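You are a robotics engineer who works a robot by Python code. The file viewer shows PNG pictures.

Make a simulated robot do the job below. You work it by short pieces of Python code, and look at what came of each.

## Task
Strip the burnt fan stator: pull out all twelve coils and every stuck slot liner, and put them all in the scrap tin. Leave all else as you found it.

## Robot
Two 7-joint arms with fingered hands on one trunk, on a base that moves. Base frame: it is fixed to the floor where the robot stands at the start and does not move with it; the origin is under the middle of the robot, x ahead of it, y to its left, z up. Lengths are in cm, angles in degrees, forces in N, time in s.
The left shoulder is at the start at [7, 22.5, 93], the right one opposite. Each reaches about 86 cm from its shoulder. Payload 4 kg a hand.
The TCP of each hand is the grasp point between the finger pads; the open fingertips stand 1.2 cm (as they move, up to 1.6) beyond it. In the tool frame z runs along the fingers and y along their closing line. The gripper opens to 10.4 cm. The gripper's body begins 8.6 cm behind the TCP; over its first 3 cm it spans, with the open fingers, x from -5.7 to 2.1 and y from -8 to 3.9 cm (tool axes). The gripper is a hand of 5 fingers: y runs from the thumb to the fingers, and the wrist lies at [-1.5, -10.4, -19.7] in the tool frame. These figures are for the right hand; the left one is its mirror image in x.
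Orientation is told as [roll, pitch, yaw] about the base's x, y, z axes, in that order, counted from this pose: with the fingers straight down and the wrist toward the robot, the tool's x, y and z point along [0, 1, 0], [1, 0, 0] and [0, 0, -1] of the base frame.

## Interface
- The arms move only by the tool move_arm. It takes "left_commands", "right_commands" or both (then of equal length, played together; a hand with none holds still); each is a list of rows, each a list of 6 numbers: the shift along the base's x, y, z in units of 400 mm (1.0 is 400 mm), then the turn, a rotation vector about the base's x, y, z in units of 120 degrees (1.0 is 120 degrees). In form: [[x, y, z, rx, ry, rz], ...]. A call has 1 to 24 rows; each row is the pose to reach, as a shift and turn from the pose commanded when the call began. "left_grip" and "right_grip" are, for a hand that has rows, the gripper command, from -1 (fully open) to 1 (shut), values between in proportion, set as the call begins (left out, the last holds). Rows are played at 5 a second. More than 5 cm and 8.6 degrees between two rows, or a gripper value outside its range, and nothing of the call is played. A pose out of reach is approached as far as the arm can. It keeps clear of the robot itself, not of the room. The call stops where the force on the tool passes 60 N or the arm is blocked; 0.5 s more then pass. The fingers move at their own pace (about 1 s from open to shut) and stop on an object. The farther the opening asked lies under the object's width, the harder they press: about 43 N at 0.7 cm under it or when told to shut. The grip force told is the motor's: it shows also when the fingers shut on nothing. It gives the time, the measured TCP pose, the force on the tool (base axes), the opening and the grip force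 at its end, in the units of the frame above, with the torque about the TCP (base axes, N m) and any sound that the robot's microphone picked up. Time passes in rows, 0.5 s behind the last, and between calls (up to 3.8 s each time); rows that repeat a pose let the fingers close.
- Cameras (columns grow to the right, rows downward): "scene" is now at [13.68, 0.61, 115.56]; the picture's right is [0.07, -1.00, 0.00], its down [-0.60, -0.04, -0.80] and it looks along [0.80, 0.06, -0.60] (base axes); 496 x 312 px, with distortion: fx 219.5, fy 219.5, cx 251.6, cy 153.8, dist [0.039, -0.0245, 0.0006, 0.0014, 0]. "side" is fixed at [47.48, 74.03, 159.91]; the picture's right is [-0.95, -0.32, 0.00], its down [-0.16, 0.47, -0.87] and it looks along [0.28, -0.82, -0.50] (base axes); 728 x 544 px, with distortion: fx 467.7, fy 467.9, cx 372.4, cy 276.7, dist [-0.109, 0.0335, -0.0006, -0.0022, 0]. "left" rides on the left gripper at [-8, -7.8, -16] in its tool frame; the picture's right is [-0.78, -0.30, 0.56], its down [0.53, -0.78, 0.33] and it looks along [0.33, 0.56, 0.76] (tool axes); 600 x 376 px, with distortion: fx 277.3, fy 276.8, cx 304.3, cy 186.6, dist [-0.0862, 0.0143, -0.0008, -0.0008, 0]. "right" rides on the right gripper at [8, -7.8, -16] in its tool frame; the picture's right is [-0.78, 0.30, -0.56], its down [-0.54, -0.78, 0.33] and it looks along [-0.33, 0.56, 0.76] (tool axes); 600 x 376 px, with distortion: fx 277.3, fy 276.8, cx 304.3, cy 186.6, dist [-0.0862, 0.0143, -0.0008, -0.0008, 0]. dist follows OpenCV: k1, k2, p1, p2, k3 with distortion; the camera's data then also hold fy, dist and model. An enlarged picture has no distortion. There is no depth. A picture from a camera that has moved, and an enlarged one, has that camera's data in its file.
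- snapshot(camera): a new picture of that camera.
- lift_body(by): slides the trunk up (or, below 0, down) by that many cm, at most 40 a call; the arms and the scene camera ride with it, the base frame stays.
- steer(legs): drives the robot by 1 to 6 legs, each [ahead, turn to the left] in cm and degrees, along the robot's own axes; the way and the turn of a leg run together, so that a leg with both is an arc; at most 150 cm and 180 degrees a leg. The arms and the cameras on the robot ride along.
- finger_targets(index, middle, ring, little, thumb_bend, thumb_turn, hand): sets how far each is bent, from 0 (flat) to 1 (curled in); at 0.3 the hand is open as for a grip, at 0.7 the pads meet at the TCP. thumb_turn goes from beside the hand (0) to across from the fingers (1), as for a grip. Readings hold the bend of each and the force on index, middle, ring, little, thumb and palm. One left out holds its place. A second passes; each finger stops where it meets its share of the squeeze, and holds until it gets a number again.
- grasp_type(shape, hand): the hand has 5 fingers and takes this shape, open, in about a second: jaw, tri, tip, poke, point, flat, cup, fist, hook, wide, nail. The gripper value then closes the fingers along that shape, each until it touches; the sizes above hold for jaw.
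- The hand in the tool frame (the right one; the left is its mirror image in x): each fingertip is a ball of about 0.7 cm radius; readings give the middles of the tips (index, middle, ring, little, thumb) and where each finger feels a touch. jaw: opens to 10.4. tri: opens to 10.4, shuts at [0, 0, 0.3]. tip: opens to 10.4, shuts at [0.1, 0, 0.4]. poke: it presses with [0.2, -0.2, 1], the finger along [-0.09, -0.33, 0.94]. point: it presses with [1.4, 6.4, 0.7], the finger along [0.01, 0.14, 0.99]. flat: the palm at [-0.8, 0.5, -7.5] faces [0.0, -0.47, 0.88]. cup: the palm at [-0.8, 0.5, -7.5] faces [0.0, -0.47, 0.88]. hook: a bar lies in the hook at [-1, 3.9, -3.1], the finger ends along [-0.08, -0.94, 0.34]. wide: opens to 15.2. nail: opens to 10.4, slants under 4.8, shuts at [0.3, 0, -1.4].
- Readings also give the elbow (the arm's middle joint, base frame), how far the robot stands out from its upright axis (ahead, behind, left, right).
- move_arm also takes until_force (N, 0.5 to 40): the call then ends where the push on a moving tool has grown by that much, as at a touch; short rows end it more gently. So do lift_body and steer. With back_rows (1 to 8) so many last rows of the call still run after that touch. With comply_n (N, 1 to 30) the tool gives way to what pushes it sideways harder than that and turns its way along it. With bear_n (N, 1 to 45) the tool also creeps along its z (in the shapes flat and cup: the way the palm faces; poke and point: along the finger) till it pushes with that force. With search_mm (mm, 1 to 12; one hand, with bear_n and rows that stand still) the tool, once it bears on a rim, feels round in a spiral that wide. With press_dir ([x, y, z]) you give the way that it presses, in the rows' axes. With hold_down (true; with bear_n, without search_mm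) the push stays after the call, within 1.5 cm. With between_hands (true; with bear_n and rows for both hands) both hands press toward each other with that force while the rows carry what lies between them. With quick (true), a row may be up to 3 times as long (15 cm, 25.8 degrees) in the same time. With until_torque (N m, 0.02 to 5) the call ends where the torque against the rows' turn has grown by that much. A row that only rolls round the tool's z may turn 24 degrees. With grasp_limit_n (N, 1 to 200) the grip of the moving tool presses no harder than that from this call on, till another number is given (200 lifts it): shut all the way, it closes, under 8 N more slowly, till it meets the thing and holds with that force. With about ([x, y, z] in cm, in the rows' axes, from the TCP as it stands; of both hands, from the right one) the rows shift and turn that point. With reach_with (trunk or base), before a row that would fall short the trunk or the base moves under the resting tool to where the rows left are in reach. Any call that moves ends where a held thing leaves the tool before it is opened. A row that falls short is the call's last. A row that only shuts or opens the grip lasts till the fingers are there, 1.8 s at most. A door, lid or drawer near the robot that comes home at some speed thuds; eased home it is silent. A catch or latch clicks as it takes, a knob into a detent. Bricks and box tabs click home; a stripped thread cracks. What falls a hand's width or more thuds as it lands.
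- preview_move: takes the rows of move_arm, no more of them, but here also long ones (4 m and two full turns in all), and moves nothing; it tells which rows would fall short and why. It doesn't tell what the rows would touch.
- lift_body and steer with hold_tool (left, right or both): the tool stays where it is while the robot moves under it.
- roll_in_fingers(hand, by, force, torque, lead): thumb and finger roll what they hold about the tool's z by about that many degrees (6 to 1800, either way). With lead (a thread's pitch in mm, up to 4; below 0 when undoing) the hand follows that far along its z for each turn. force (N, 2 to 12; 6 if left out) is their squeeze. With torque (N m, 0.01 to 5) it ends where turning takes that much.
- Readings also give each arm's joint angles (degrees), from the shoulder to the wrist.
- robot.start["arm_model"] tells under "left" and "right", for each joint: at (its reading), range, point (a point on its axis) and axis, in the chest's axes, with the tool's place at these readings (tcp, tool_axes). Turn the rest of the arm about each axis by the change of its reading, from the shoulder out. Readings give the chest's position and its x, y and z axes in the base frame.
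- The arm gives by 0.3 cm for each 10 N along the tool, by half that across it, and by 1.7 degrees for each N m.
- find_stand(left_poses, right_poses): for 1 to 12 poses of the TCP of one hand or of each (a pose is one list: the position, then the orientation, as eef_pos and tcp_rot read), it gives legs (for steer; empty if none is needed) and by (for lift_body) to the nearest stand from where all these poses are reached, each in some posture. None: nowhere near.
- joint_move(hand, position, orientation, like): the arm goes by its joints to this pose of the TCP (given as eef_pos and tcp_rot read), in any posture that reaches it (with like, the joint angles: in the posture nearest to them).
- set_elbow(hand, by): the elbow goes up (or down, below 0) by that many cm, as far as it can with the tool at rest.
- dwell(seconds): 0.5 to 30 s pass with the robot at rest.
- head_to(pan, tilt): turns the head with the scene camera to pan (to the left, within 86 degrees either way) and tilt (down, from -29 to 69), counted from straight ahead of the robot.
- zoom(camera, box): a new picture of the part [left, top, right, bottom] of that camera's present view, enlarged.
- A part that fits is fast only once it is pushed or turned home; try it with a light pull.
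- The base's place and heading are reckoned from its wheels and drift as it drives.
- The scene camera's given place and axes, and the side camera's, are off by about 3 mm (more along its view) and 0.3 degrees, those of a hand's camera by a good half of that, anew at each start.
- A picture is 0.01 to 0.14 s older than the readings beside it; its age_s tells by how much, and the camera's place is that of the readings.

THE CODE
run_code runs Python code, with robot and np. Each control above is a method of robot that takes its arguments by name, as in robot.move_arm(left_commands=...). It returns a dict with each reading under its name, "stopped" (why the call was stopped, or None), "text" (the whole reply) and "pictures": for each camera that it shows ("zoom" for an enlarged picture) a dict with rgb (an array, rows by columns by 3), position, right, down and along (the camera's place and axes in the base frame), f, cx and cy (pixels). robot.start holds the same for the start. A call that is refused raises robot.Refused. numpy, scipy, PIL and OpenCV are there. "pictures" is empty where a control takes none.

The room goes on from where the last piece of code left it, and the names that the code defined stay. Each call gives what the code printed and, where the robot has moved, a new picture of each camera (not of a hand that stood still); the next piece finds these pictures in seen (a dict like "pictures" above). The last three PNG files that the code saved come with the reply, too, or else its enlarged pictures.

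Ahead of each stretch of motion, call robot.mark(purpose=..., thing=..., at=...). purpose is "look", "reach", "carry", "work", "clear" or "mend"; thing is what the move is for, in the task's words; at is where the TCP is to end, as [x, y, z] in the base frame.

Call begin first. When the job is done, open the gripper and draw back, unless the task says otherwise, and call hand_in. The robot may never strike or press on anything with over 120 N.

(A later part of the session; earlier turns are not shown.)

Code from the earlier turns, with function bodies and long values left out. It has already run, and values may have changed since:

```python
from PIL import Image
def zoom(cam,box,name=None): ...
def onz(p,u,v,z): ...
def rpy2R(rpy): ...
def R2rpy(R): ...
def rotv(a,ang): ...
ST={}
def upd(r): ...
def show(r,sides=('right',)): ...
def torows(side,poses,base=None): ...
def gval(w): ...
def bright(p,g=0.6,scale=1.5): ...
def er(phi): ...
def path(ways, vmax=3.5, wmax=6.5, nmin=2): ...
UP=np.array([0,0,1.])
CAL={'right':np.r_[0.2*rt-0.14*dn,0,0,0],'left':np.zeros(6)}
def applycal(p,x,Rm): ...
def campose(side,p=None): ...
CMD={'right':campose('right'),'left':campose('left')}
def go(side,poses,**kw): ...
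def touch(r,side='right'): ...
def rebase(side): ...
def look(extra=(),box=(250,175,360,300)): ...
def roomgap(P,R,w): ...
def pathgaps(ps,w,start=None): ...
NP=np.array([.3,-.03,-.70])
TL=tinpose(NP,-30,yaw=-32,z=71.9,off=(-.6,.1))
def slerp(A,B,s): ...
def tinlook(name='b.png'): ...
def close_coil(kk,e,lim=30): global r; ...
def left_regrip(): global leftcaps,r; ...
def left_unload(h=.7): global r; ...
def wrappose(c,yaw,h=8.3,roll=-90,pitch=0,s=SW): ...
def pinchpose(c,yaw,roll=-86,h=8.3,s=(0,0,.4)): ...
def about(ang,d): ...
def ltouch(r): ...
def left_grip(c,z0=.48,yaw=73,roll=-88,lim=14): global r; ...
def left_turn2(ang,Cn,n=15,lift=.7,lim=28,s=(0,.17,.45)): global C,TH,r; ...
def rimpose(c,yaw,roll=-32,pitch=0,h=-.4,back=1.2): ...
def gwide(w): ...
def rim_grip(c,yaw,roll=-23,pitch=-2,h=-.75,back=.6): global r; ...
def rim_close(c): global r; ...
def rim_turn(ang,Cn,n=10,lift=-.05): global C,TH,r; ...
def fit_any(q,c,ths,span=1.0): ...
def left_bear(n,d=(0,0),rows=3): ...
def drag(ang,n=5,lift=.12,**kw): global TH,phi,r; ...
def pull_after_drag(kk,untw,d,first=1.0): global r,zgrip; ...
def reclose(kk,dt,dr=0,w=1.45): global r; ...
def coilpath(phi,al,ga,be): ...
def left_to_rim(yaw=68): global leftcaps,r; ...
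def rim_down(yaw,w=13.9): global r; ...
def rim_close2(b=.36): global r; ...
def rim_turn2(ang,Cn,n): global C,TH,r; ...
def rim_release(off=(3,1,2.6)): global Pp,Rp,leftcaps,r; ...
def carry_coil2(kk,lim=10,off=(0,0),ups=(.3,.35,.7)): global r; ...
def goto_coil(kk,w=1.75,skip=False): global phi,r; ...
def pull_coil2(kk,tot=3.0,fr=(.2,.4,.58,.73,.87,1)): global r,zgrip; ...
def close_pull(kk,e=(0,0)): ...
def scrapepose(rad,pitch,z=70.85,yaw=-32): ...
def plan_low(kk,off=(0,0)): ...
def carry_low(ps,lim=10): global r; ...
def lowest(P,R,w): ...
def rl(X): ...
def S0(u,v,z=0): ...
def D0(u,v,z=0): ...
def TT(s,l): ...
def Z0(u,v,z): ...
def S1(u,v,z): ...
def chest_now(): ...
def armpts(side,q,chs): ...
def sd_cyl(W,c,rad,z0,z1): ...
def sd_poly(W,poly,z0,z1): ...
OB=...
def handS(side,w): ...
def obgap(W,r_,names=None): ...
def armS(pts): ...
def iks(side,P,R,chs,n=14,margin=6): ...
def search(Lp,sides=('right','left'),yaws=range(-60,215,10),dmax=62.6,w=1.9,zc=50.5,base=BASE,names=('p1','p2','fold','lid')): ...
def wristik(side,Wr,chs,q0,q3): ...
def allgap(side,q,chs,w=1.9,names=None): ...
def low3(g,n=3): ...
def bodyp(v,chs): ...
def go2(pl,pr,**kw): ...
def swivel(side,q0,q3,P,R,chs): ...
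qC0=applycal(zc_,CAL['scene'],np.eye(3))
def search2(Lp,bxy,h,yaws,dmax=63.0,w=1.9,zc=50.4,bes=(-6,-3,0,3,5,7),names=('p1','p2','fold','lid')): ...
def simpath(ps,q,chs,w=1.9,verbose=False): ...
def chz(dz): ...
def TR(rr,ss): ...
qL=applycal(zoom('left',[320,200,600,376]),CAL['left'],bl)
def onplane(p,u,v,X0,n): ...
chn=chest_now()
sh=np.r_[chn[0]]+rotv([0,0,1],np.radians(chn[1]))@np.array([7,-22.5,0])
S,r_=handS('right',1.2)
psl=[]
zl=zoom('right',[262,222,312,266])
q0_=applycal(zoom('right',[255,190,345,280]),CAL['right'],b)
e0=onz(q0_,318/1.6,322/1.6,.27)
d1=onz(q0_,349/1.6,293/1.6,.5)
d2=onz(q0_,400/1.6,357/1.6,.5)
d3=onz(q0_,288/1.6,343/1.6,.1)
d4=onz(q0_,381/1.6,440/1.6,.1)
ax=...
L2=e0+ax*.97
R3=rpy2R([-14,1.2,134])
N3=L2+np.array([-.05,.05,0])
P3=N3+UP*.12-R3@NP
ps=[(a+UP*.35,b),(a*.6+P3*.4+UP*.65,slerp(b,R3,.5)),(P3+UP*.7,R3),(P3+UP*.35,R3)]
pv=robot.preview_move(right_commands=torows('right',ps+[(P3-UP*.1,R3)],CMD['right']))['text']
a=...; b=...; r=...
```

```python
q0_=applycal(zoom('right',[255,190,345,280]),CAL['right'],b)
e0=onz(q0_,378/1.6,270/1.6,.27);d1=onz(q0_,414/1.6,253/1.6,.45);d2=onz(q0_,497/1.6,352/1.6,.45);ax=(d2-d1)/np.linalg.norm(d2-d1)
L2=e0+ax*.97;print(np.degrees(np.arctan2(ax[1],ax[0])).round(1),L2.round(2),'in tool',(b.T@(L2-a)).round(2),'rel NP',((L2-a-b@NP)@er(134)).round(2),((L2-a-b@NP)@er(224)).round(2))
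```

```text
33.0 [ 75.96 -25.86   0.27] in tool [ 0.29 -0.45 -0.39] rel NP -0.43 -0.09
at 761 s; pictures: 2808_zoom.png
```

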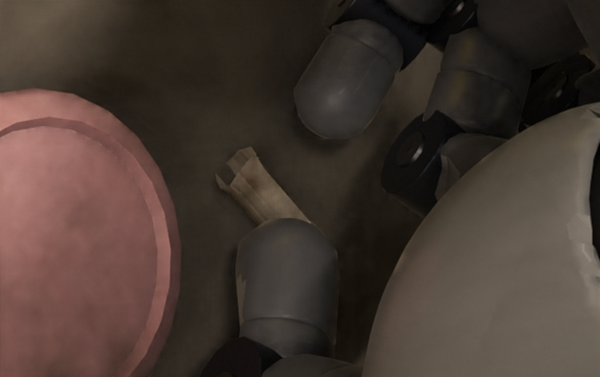

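```python
a,b=rebase('right');d=-er(134)*.1
r=go('right',[(a+d-UP*s,b) for s in (0.0,.2,.42,.52,.52)],grip=gval(2.0),bear_n=3,press_dir=[0,0,-1]);show(r);print(touch(r),r['right_fingertips'][::4],r['right_joint angles'])
a,b=rebase('right');print('NP',(a+b@NP).round(2),[(a+b@np.array(t)).round(2) for t in r['right_fingertips'][::4]]);look([a+b@NP],box=(255,190,345,280))
```

```text
t 762.0 stopped None
  right [76.08, -25.26, -0.59] [-14.0, 0.5, 134.0] F [0.0, 0.9, 3.8] w 2.03 gf 0.1 ff [3.3, 0.0, 0.0, 0.0, 0.0, 0.0]
['right_touch: [[0.67, 1.29, -0.64], -, -, -, -]'] [[0.32, 1.69, -1.36], [0.28, -1.82, -1.58]] [52.7, 38.7, -75.6, 12.4, -56.2, 86.8, 20.7]
NP [ 7.564e+01 -2.563e+01 -1.000e-02] [array([ 74.31, -24.51,   0.61]), array([ 76.74, -27.04,   0.87])]
at 762 s; pictures: scene, right, side, a.png
```

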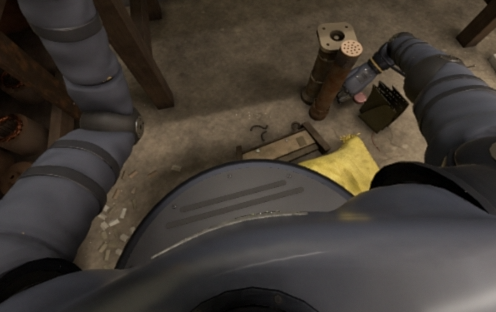

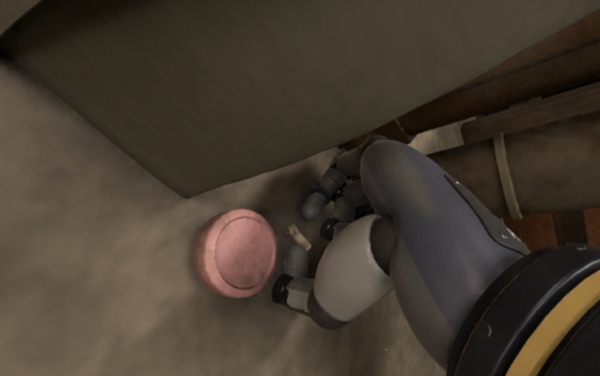

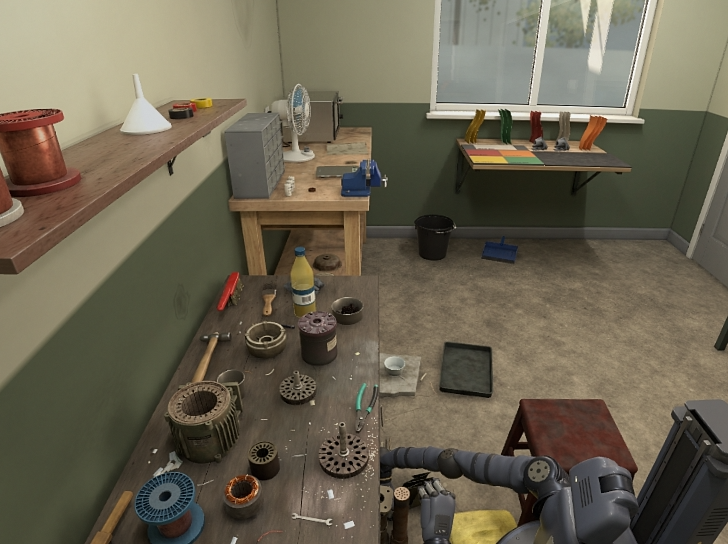

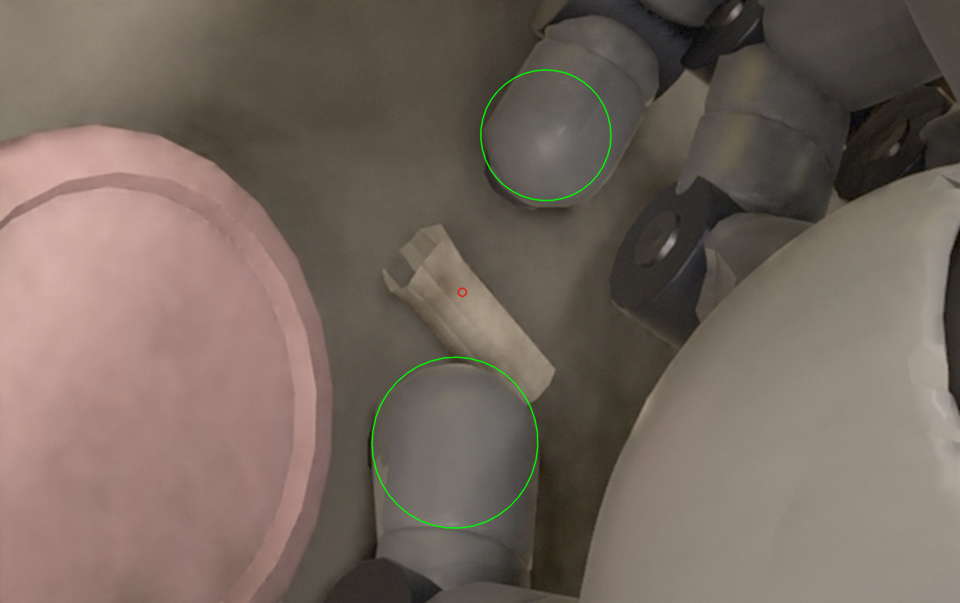

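```python
a,b=CMD['right']
r=go('right',[(a,b)]*6,grip=1,grasp_limit_n=5,bear_n=3,press_dir=[0,0,-1]);show(r);print(touch(r),r['right_fingertips'][::4],r['right_joint angles'])
a,b=rebase('right');print('NP',(a+b@NP).round(2),[(a+b@np.array(t)).round(2) for t in r['right_fingertips'][::4]]);look([a+b@NP],box=(255,190,345,280))
```

```text
t 764.5 stopped None
  right [76.15, -25.34, -0.48] [-13.9, 0.6, 134.0] F [0.1, 1.2, 2.7] w 0.29 gf 5.1 ff [7.0, 0.0, 0.1, 0.0, 3.8, 0.1]
['left_mean force: [-0.08, -0.01, 0.17]', 'right_mean force: [0.43, 1.2, 2.26]', 'right_touch: [[0.45, 0.58, -0.71], -, -, -, [-0.04, -0.52, -0.77]]'] [[0.46, 0.63, -1.43], [0.37, -1.13, -1.47]] [52.5, 39.6, -75.6, 14.4, -56.2, 86.2, 21.6]
NP [ 7.554e+01 -2.576e+01 -3.000e-02] [array([ 74.84, -25.51,   0.63]), array([ 76.12, -26.72,   0.71])]
at 765 s; pictures: scene, right, side, a.png
```

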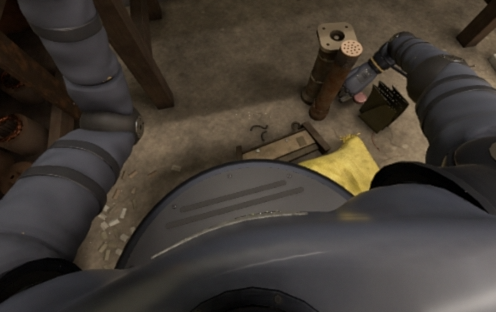

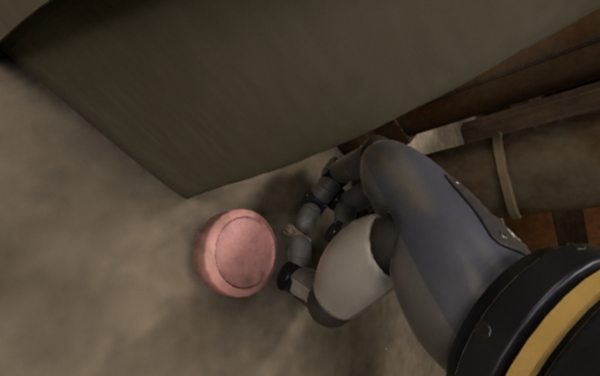

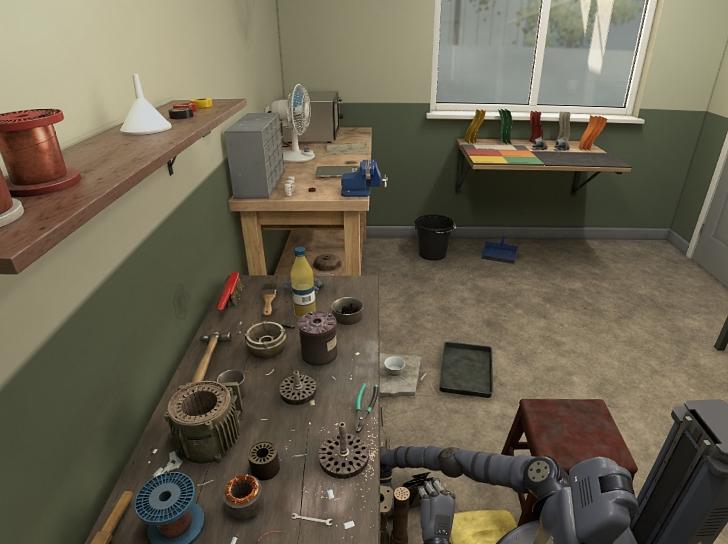

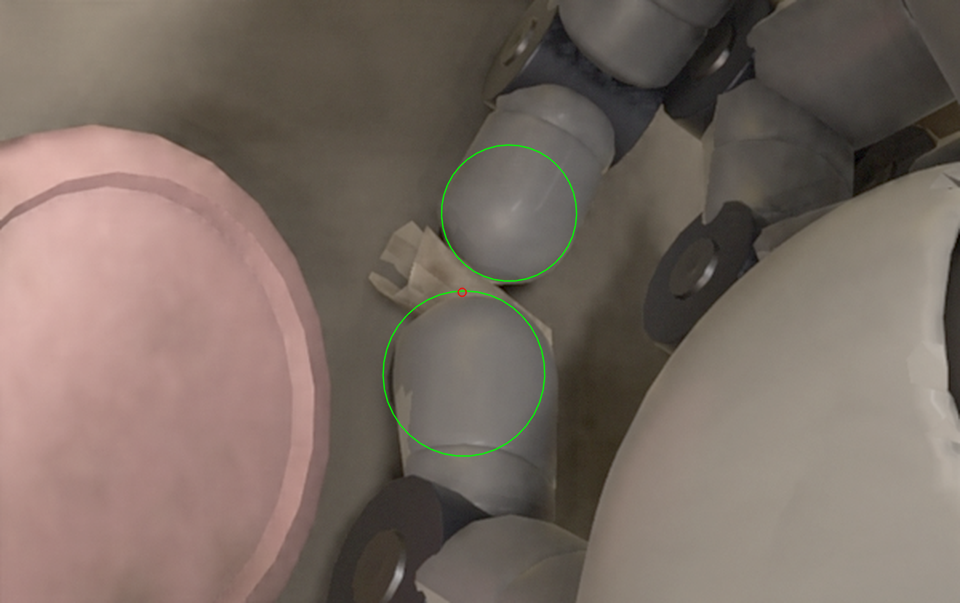

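```python
a,b=CMD['right']
robot.mark(purpose='carry',thing='slot liner',at=list(TL[0]))
r=go('right',[(a+UP*s+np.array([.12,-.03,0])*s,b) for s in (.15,.4,.8,1.4,2.1)],grip=1,grasp_limit_n=5);show(r);print(touch(r),r['right_fingertips'][::4])
look(box=(255,190,345,280))
```

```text
t 766.0 stopped None
  right [76.28, -25.48, 1.4] [-14.0, 0.7, 134.0] F [-1.5, 0.7, -0.3] w 0.25 gf 2.9 ff [2.6, 0.0, 0.0, 0.0, 2.6, 0.0]
['right_touch: [[-0.02, 0.11, -0.82], -, -, -, [-0.09, -0.37, -0.77]]'] [[0.4, 0.75, -1.38], [0.37, -1.13, -1.47]]
at 766 s; pictures: scene, right, side, a.png
```

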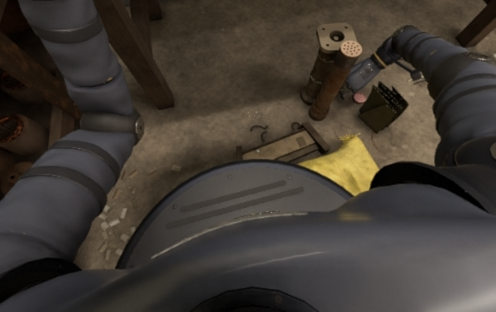

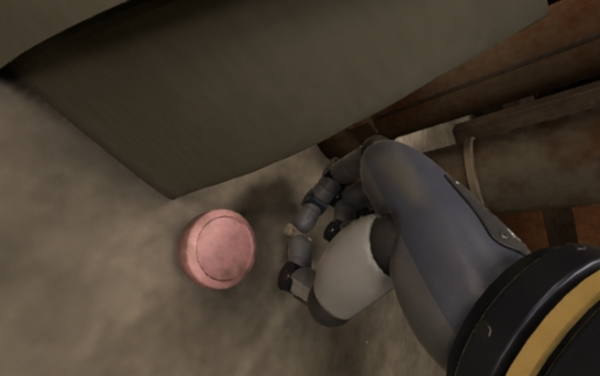

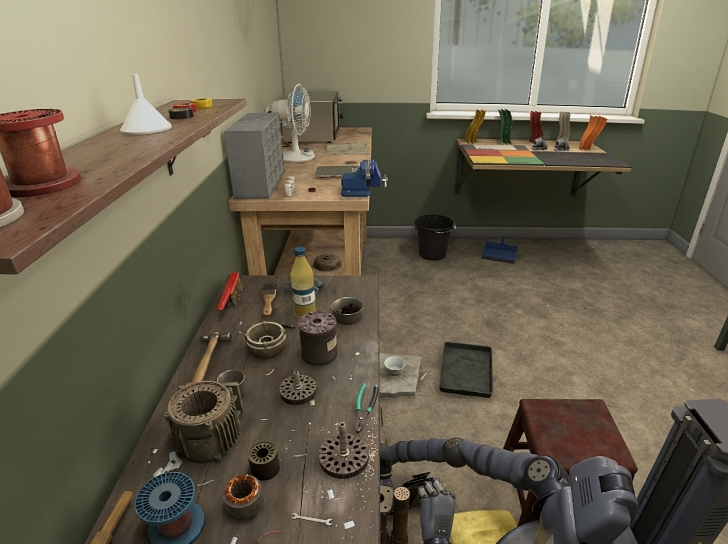

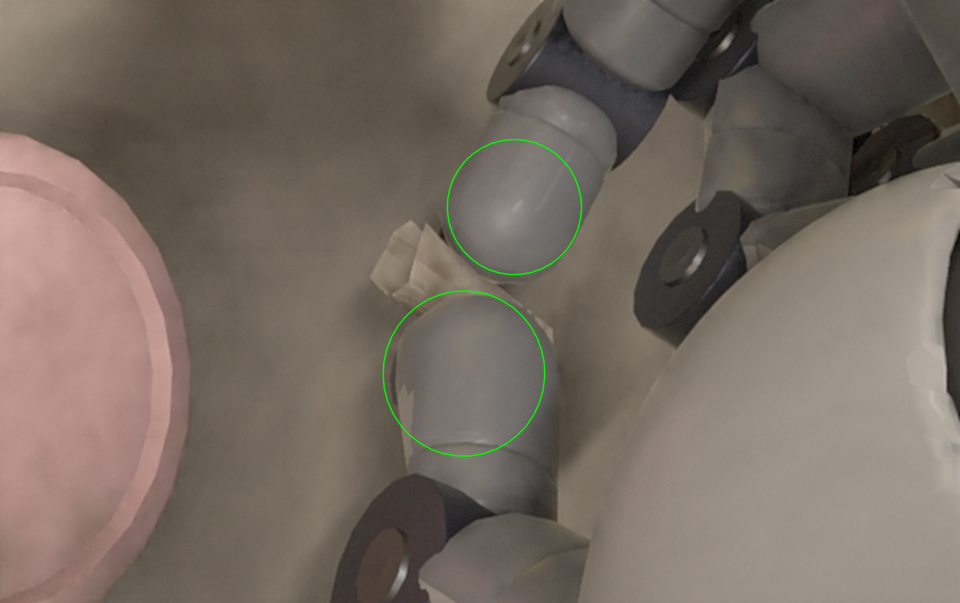

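```python
a,b=CMD['right'];chn=chest_now();Rf=rpy2R([-10,5,135]);P1=np.array([64,-38,26.]);R1=rpy2R([0,9,-175])
ways=[(a,b),(np.array([77.3,-26.3,6.]),slerp(b,Rf,.6)),(np.array([77.6,-26.8,13.]),Rf),(np.array([76.5,-28.5,20.]),slerp(Rf,R1,.1)),(np.array([70.5,-33.5,24.]),slerp(Rf,R1,.5)),(P1,R1)]
ps=path(ways,vmax=2.4,wmax=5);q,o=simpath(ps,np.array(ST['right_joint angles']),chn,w=.5);print(len(ps),q.round(0),low3(o,6))
print([low3(allgap('right',q,chz(dz),w=.5),1) for dz in (10,20,30,40)])
pv=robot.preview_move(right_commands=torows('right',ps,CMD['right']))['text'];print(pv[:100])
if pv.startswith('every') and min(v for k,v in o.items() if k not in('ikerr','lid'))>1.5:
    r=go('right',ps,grip=1,grasp_limit_n=5);show(r);print(touch(r),r['right_fingertips'][::4],r['right_joint angles'],r['right_elbow']);chn=chest_now()
    print([low3(allgap('right',r['right_joint angles'],chz(dz),w=.5),1) for dz in (0,10,20,30,40)]);look(box=(255,190,345,280))
```

```text
17 [ 75.  88. -80.  92. -81. 111.  20.] [('ikerr', np.float64(0.02)), ('fold', 2.1), ('lid', 2.6), ('p1', 3.0), ('stool', 3.0), ('p2', 4.9)]
[[('table', 6.4)], [('table', 6.0)], [('table', 11.0)], [('table', 13.9)]]
every row is in reach
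right fingertips at the last pose, as now bent (base frame): [[63.4, -38.4, 27
t 769.7 stopped None
  right [64.3, -37.95, 26.2] [-0.1, 9.4, -175.2] F [-0.2, -0.4, 0.5] w 0.25 gf 3.1 ff [2.5, 0.0, 0.1, 0.0, 2.5, 0.0]
['right_touch: [[0.02, 0.15, -0.85], -, -, -, [-0.1, -0.5, -0.74]]'] [[0.4, 0.75, -1.38], [0.37, -1.13, -1.47]] [72.8, 87.4, -77.3, 92.0, -81.6, 111.5, 20.5] [42.08, -46.41, 49.78]
[[('stool', 3.4)], [('table', 6.2)], [('table', 6.0)], [('table', 11.0)], [('table', 13.8)]]
at 770 s; pictures: scene, right, side, a.png
```

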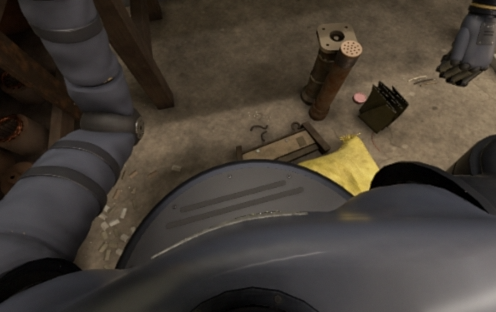

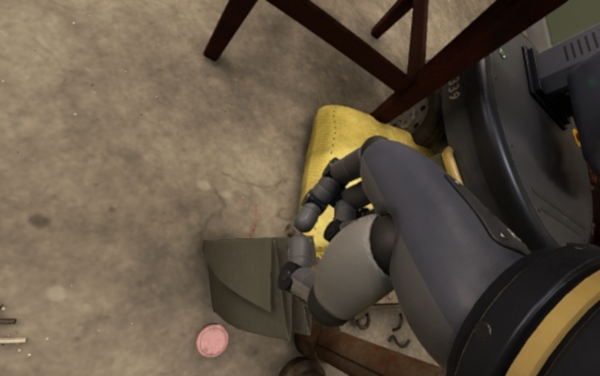

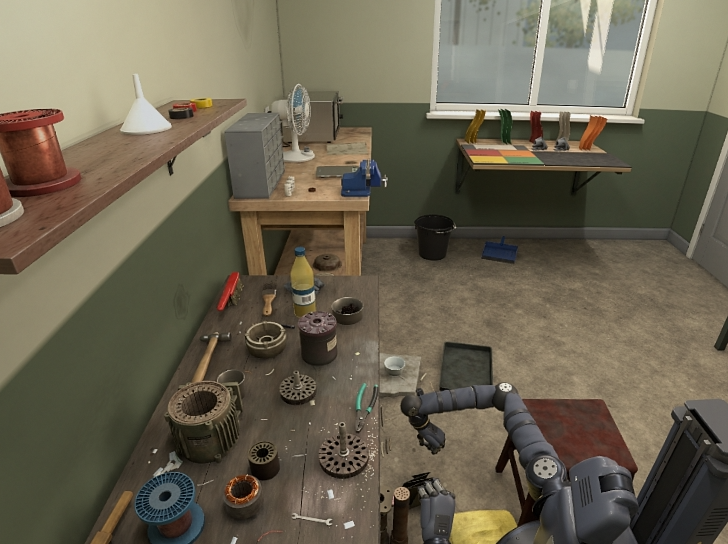

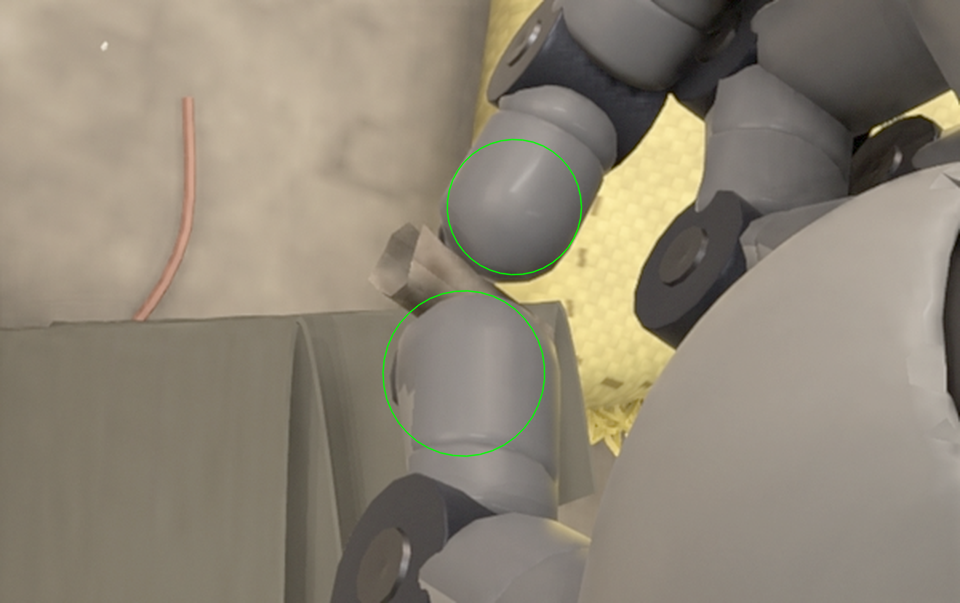

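```python
robot.mark(purpose='carry',thing='slot liner',at=list(TL[0]))
r=upd(robot.lift_body(by=40));show(r);print(touch(r),r['right_joint angles'],r['right_elbow'],r['chest position'])
rebase('left');a,b=rebase('right');chn=chest_now()
T=(TL[0]+np.array([.6,-.3,.1]),TL[1])
ways=[(a,b),(np.array([68,-45,72.]),rpy2R([0,0,-128])),(np.array([79,-50,75.]),rpy2R([0,-14,-80])),(TL[0]+[-7,2.5,4.2],rpy2R([0,-27,-42])),(TL[0]+[-1.5,.7,2.2],T[1]),T]
ps=path(ways,vmax=4,wmax=7.9);print(len(ps),pathgaps(ps,.5));q,o=simpath(ps,np.array(ST['right_joint angles']),chn,w=.5);print(q.round(0),low3(o,4))
print(robot.preview_move(right_commands=torows('right',ps[:24],CMD['right']))['text'][:200])
```

```text
t 775.0 stopped None
  right [64.35, -37.94, 66.29] [-0.2, 9.4, -175.2] F [-0.7, 0.5, 0.3] w 0.25 gf 2.9 ff [2.5, 0.0, 0.1, 0.0, 2.5, 0.0]
['right_touch: [[0.07, 0.11, -0.78], -, -, -, [-0.05, -0.47, -0.79]]'] [72.7, 87.2, -77.8, 91.9, -81.6, 111.0, 20.5] [42.31, -46.44, 89.96] [13.93, 2.14, 90.78]
25 {'motor': 5.5, 'bottle': 8.4, 'st2': 22.0, 'tin': 1.7, 'table': 0.6, 'shaft': 36.7}
[  96.   56. -144.   28. -110.   15. -108.] [('ikerr', np.float64(1.42)), ('table', 5.7), ('leg', 23.3), ('stool', 37.1)]
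right hand would fall short: row 6, 7, 8 (row 6: joint 3, 6 at its end (1 is at the shoulder); short by 0.7 cm and 3.0 degrees; another posture of the arm reaches the last pose; with reach_with the ro
at 775 s; pictures: scene, right, left, side
```

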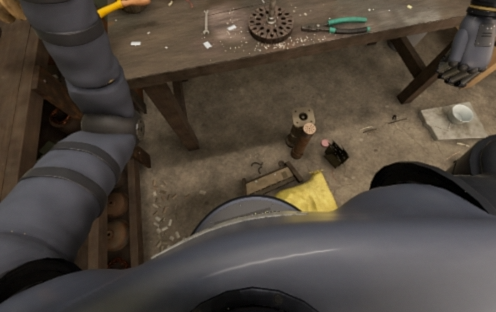

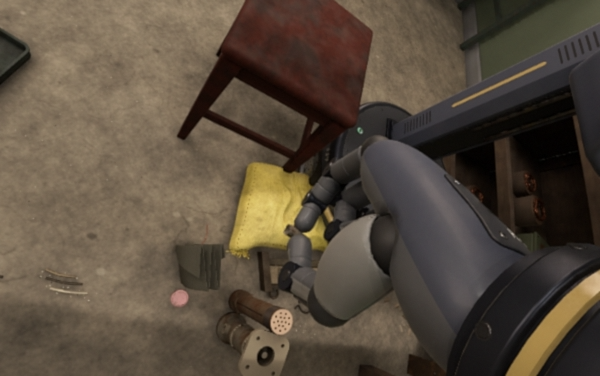

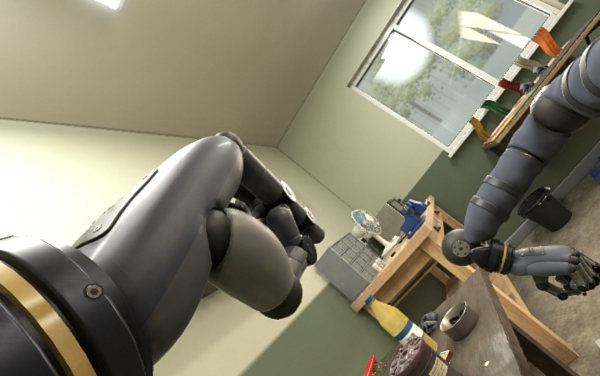

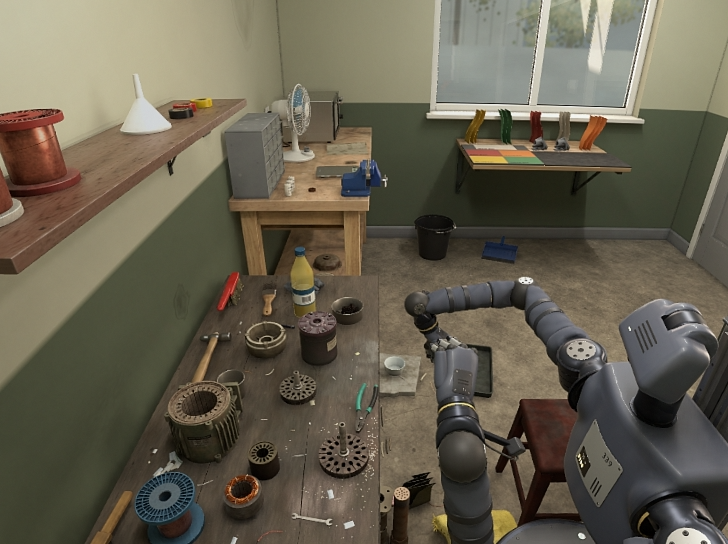

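```python
def leanR(yaw,lean,az=-33): return rotv(np.r_[er(az-90)[:2],0],np.radians(lean))@rpy2R([0,0,yaw])
print(np.round(R2rpy(leanR(-32,30)),1))
best=None
for dT in ((1.3,-.8,-.5),(1.0,-.6,-.4),(.7,-.4,-.3),(.4,-.2,-.2)):
    T=(TL[0]+np.array(dT),TL[1])
    ways=[(a,b),(np.array([70,-45,69.5]),leanR(-130,15)),(np.array([81,-50,73.5]),leanR(-85,23)),(TL[0]+[-7,2.5,4.0],leanR(-48,28)),(TL[0]+[-1.2,.6,2.0],leanR(-35,30)),T]
    ps=path(ways,vmax=4,wmax=7.9);g=pathgaps(ps,.5);q,o=simpath(ps,np.array(ST['right_joint angles']),chn,w=.5)
    pv=robot.preview_move(right_commands=torows('right',ps[-24:],CMD['right']))['text']
    print(dT,len(ps),g,low3(o,3),round(float(roomgap(*T,1.3)['tin']),1),pv[:120].split('\n')[0])
    if best is None and pv.startswith('every'): best=ps
```

```text
[ -0.6 -30.  -31.8]
(1.3, -0.8, -0.5) 24 {'motor': 5.2, 'bottle': 7.9, 'st2': 22.1, 'tin': 1.7, 'table': 0.5, 'shaft': 34.4} [('ikerr', np.float64(0.02)), ('table', 5.1), ('leg', 22.4)] 1.4 every row is in reach
(1.0, -0.6, -0.4) 24 {'motor': 5.3, 'bottle': 8.2, 'st2': 22.0, 'tin': 1.6, 'table': 0.5, 'shaft': 34.4} [('ikerr', np.float64(0.02)), ('table', 5.2), ('leg', 22.7)] 1.3 every row is in reach
(0.7, -0.4, -0.3) 24 {'motor': 5.4, 'bottle': 8.4, 'st2': 21.9, 'tin': 1.4, 'table': 0.5, 'shaft': 34.4} [('ikerr', np.float64(0.02)), ('table', 5.3), ('leg', 23.0)] 1.1 every row is in reach
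(0.4, -0.2, -0.2) 24 {'motor': 5.5, 'bottle': 8.6, 'st2': 21.9, 'tin': 1.3, 'table': 0.5, 'shaft': 34.4} [('ikerr', np.float64(0.02)), ('table', 5.4), ('leg', 23.2)] 0.9 every row is in reach
at 775 s; pictures: scene, side
```

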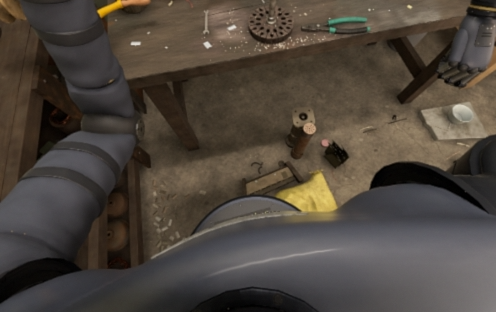

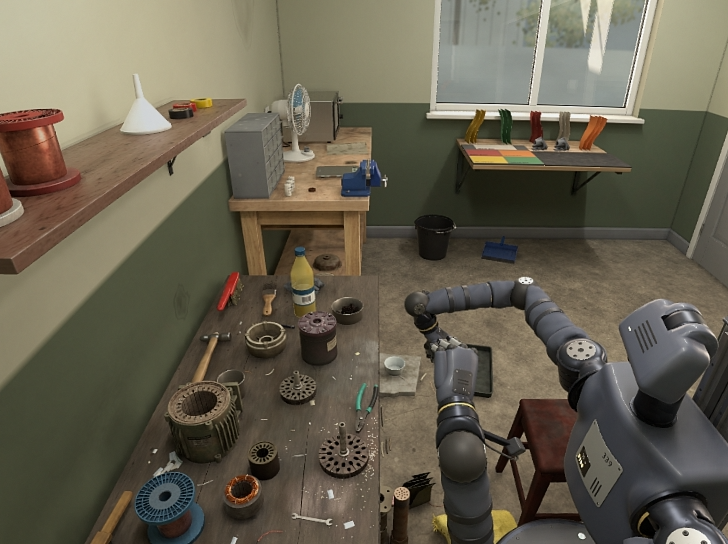

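```python
ps=best;robot.mark(purpose='carry',thing='slot liner',at=list(ps[-1][0]))
r=go('right',ps,grip=1,grasp_limit_n=5);show(r);print(touch(r),r['right_joint angles'])
a,b=campose('right');print('NP',(a+b@NP).round(2),roomgap(a,b,1.3))
tinlook('a.png');bright(zoom('side',[326,282,368,326]),g=.6,scale=1.3).save('b.png')
```

```text
t 780.5 stopped None
  right [100.78, -54.79, 70.86] [-0.1, -30.2, -32.0] F [0.3, 0.4, -0.2] w 0.12 gf 3.5 ff [2.6, 0.1, 0.1, 0.1, 2.6, 0.0]
['right_touch: [[0.0, 0.17, -0.75], -, -, -, [-0.16, -0.52, -0.86]]'] [84.9, 56.4, -110.4, 21.4, -117.1, 18.1, -126.5]
NP [100.77 -54.2   71.72] {'motor': np.float64(5.033472640851677), 'bottle': np.float64(7.699177848667454), 'st2': np.float64(21.797855207132645), 'tin': np.float64(1.5055778541803053), 'table': np.float64(4.015345077310528)}
at 781 s; pictures: scene, right, side, a.png, b.png
```

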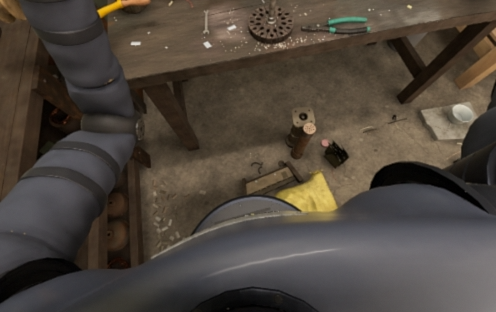

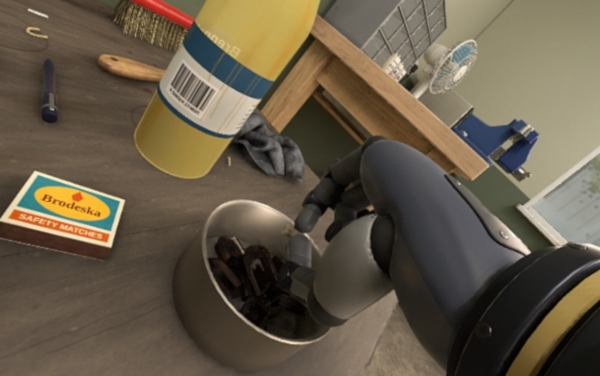

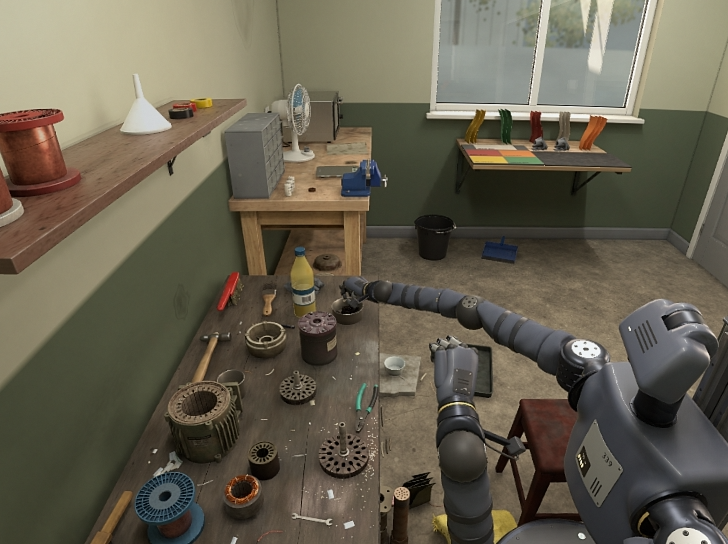

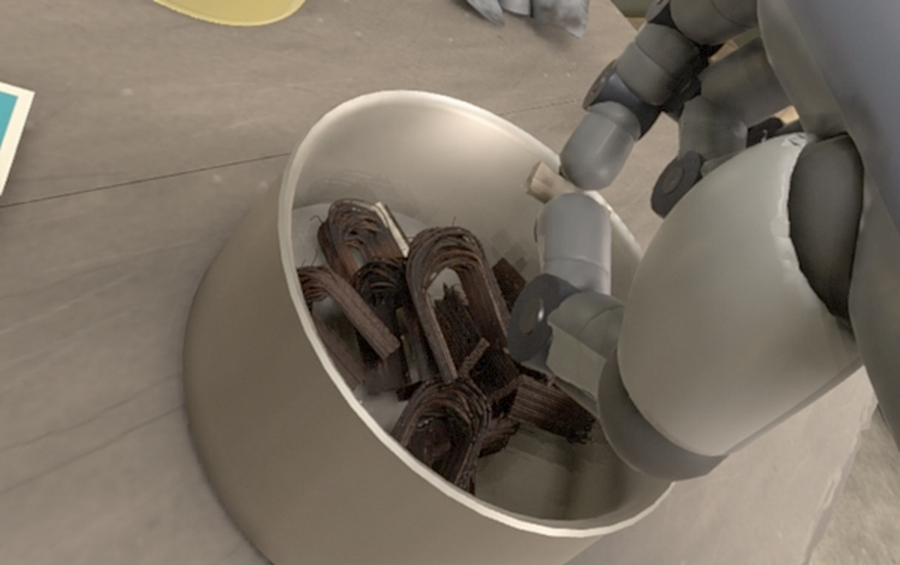

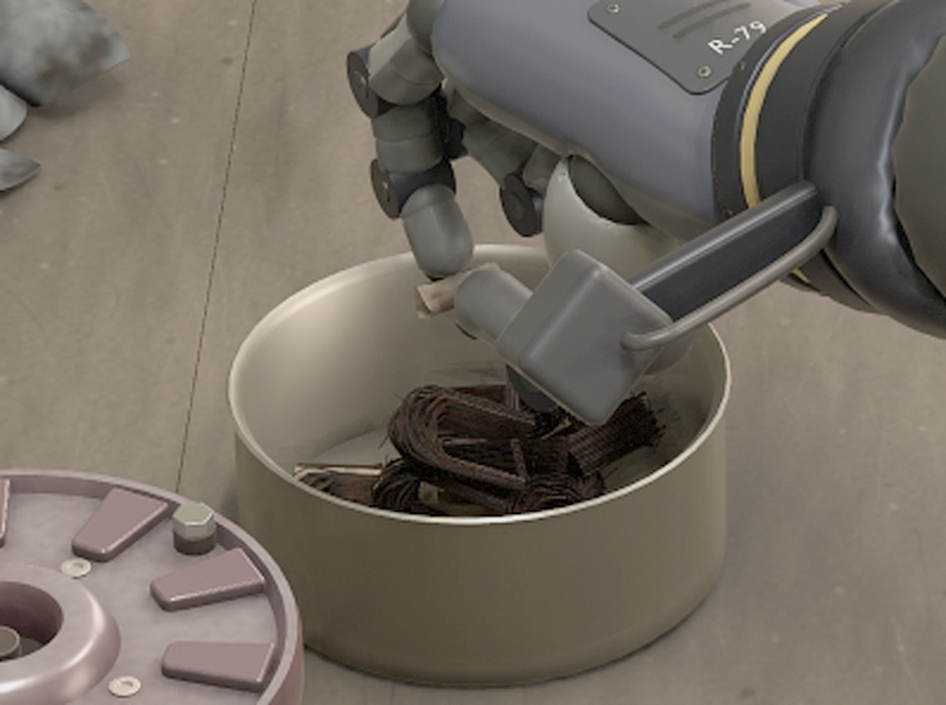

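```python
a,b=CMD['right'];P_=a+np.array([.4,-.25,-.55]);print(roomgap(P_,b,1.7)['tin'])
pv=robot.preview_move(right_commands=torows('right',[(P_,b)],CMD['right']))['text'];print(pv[:80])
if pv.startswith('every'):
    r=go('right',[((a+P_)/2,b),(P_,b)])
robot.mark(purpose='clear',thing='scrap tin',at=list(CMD['right'][0]))
r=go('right',[CMD['right']],grip=gval(1.8),grasp_limit_n=12);show(r);print(touch(r))
tinlook('a.png');bright(zoom('side',[326,282,368,326]),g=.6,scale=1.3).save('b.png')
```

```text
1.1764119824280375
every row is in reach
right fingertips at the last pose, as now bent (base frame
t 783.6 stopped None
  right [101.07, -55.09, 70.38] [-0.1, -30.2, -32.1] F [0.4, 1.0, 1.0] w 1.86 gf 0.0 ff [0.1, 0.0, 0.1, 0.1, 0.0, 0.1]
['left_mean force: [0.0, -0.27, -0.12]', 'right_mean force: [-0.06, 0.04, 0.14]']
at 784 s; pictures: scene, right, side, a.png, b.png
```

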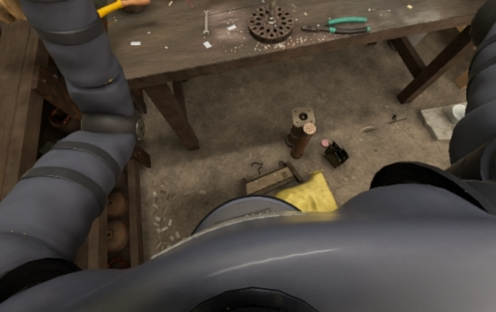

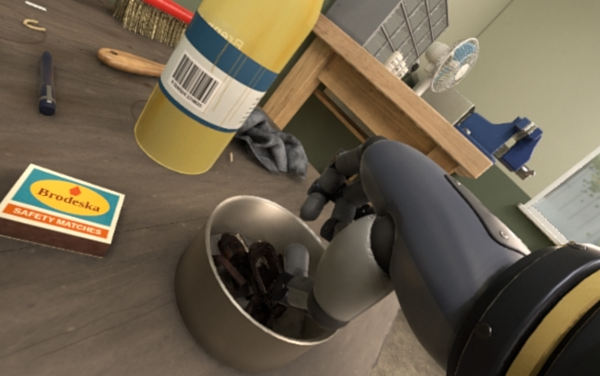

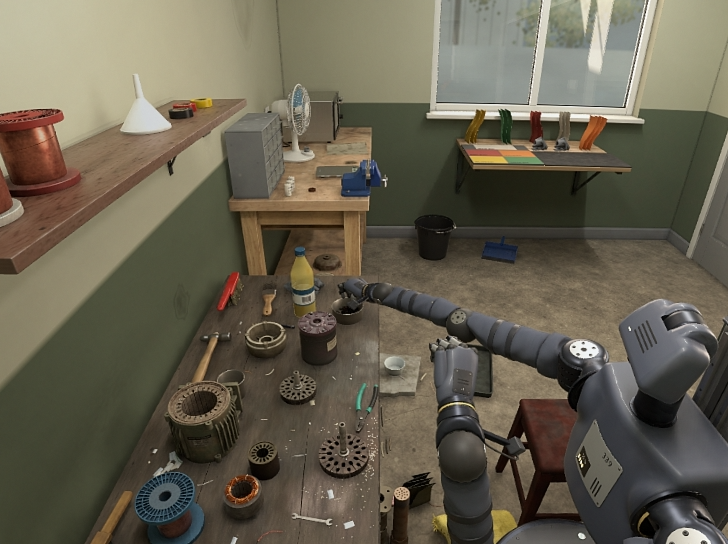

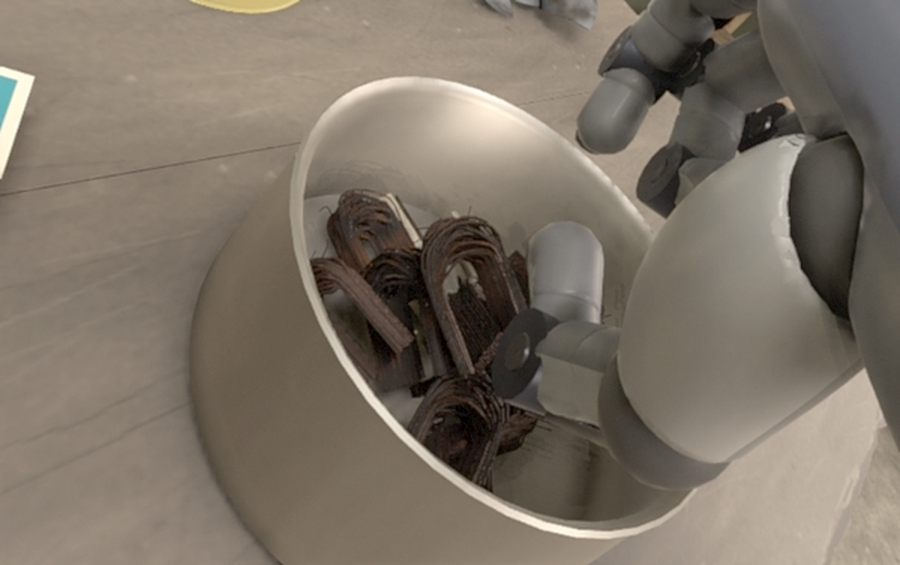

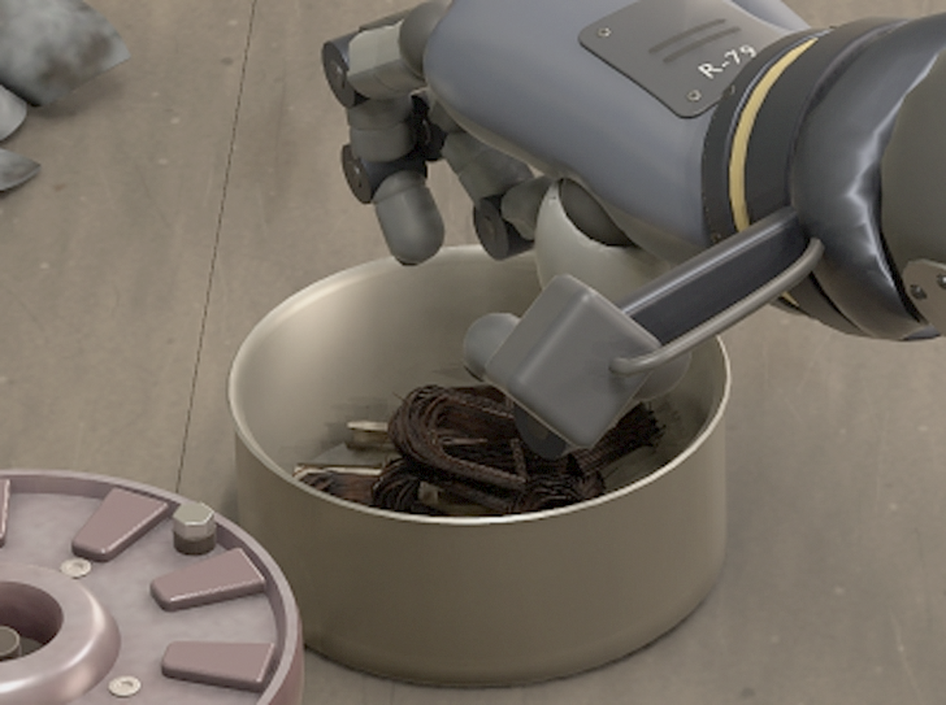

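```python
for z in (0,.5,1.): print(z,[onz(qC0,u/1.6,v/1.6,z).round(2).tolist() for u,v in [(370,86),(335,108),(405,105),(355,197),(378,186),(425,203)]])
print('stick',[onz(qC0,u/1.6,v/1.6,.3).round(1).tolist() for u,v in [(318,317),(638,110)]])
Image.fromarray(qL['rgb'][320:377,520:600]).resize((960,684),Image.BICUBIC).point(lambda v:255*(v/255)**.6).save('a.png')
for uv in [(965,610),(965,625),(1013,606),(1013,629)]: print(onz(qL,uv[0]/1.8,uv[1]/1.8,.5).round(1))
OB['tray']=lambda W:sd_poly(W,[(45.7,-98.3),(70.5,-94.5),(75.5,-131),(49.5,-135.5)],0,5)
OB['cup']=lambda W:sd_cyl(W,(97,-102),6.5,0,11)
OB['leg']=lambda W:sd_poly(W,[(103.3,-74.9),(109,-73.2),(111,-79.5),(105,-81.2)],0,61)
FC=np.array([94.4,-69.8,0.]);B=np.array([15.4,-96.8])
for h in (90,100):
    for o in search2(FC,B,h,range(40,100,10),dmax=62.5,zc=50.7,w=3.0,bes=(-3,),names=('leg','slab','cup','table')): print(h,o)
```

```text
0 [[96.12, -70.47, 0.0], [95.68, -69.27, 0.0], [95.44, -71.05, 0.0], [93.18, -68.44, 0.0], [93.37, -69.16, 0.0], [92.7, -70.05, 0.0]]
0.5 [[95.82, -70.16, 0.5], [95.38, -68.96, 0.5], [95.14, -70.73, 0.5], [92.89, -68.14, 0.5], [93.08, -68.85, 0.5], [92.41, -69.74, 0.5]]
1.0 [[95.52, -69.84, 1.0], [95.08, -68.65, 1.0], [94.84, -70.41, 1.0], [92.61, -67.83, 1.0], [92.79, -68.54, 1.0], [92.13, -69.43, 1.0]]
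stick [[90.1, -65.7, 0.3], [94.0, -76.5, 0.3]]
[ 96.  -70.9   0.5]
[ 96.4 -69.6   0.5]
[ 92.4 -69.9   0.5]
[ 93.  -68.    0.5]
90 (7.44, 60, -3, -36, 57.0, -0.1, {'table': 38.2, 'leg': 8.0, 'slab': 9.8, 'cup': 21.6})
90 (7.44, 70, -3, -36, 57.2, -0.1, {'table': 38.0, 'leg': 8.0, 'slab': 9.1, 'cup': 19.4})
90 (7.44, 80, -3, -36, 57.9, -0.1, {'table': 37.7, 'leg': 8.0, 'slab': 8.5, 'cup': 16.8})
90 (7.34, 90, -3, -36, 59.0, -0.1, {'table': 37.2, 'leg': 8.0, 'slab': 7.9, 'cup': 14.4})
90 (7.14, 50, -3, -36, 57.2, -0.1, {'table': 38.1, 'leg': 7.7, 'slab': 10.5, 'cup': 22.3})
90 (6.84, 40, -3, -36, 57.9, -0.1, {'table': 37.8, 'leg': 7.4, 'slab': 11.0, 'cup': 23.1})
100 (7.44, 60, -3, -36, 57.3, -0.1, {'table': 38.2, 'leg': 8.0, 'slab': 9.8, 'cup': 21.6})
100 (7.44, 70, -3, -36, 57.7, -0.1, {'table': 38.0, 'leg': 8.0, 'slab': 9.1, 'cup': 19.4})
100 (7.44, 80, -3, -36, 58.5, -0.1, {'table': 37.7, 'leg': 8.0, 'slab': 8.5, 'cup': 16.8})
100 (7.34, 90, -3, -36, 59.8, -0.1, {'table': 37.2, 'leg': 8.0, 'slab': 7.9, 'cup': 14.4})
100 (7.14, 50, -3, -36, 57.3, -0.1, {'table': 38.1, 'leg': 7.7, 'slab': 10.5, 'cup': 22.3})
100 (6.84, 40, -3, -36, 57.9, -0.1, {'table': 37.8, 'leg': 7.4, 'slab': 11.0, 'cup': 23.1})
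at 784 s; pictures: a.png
```

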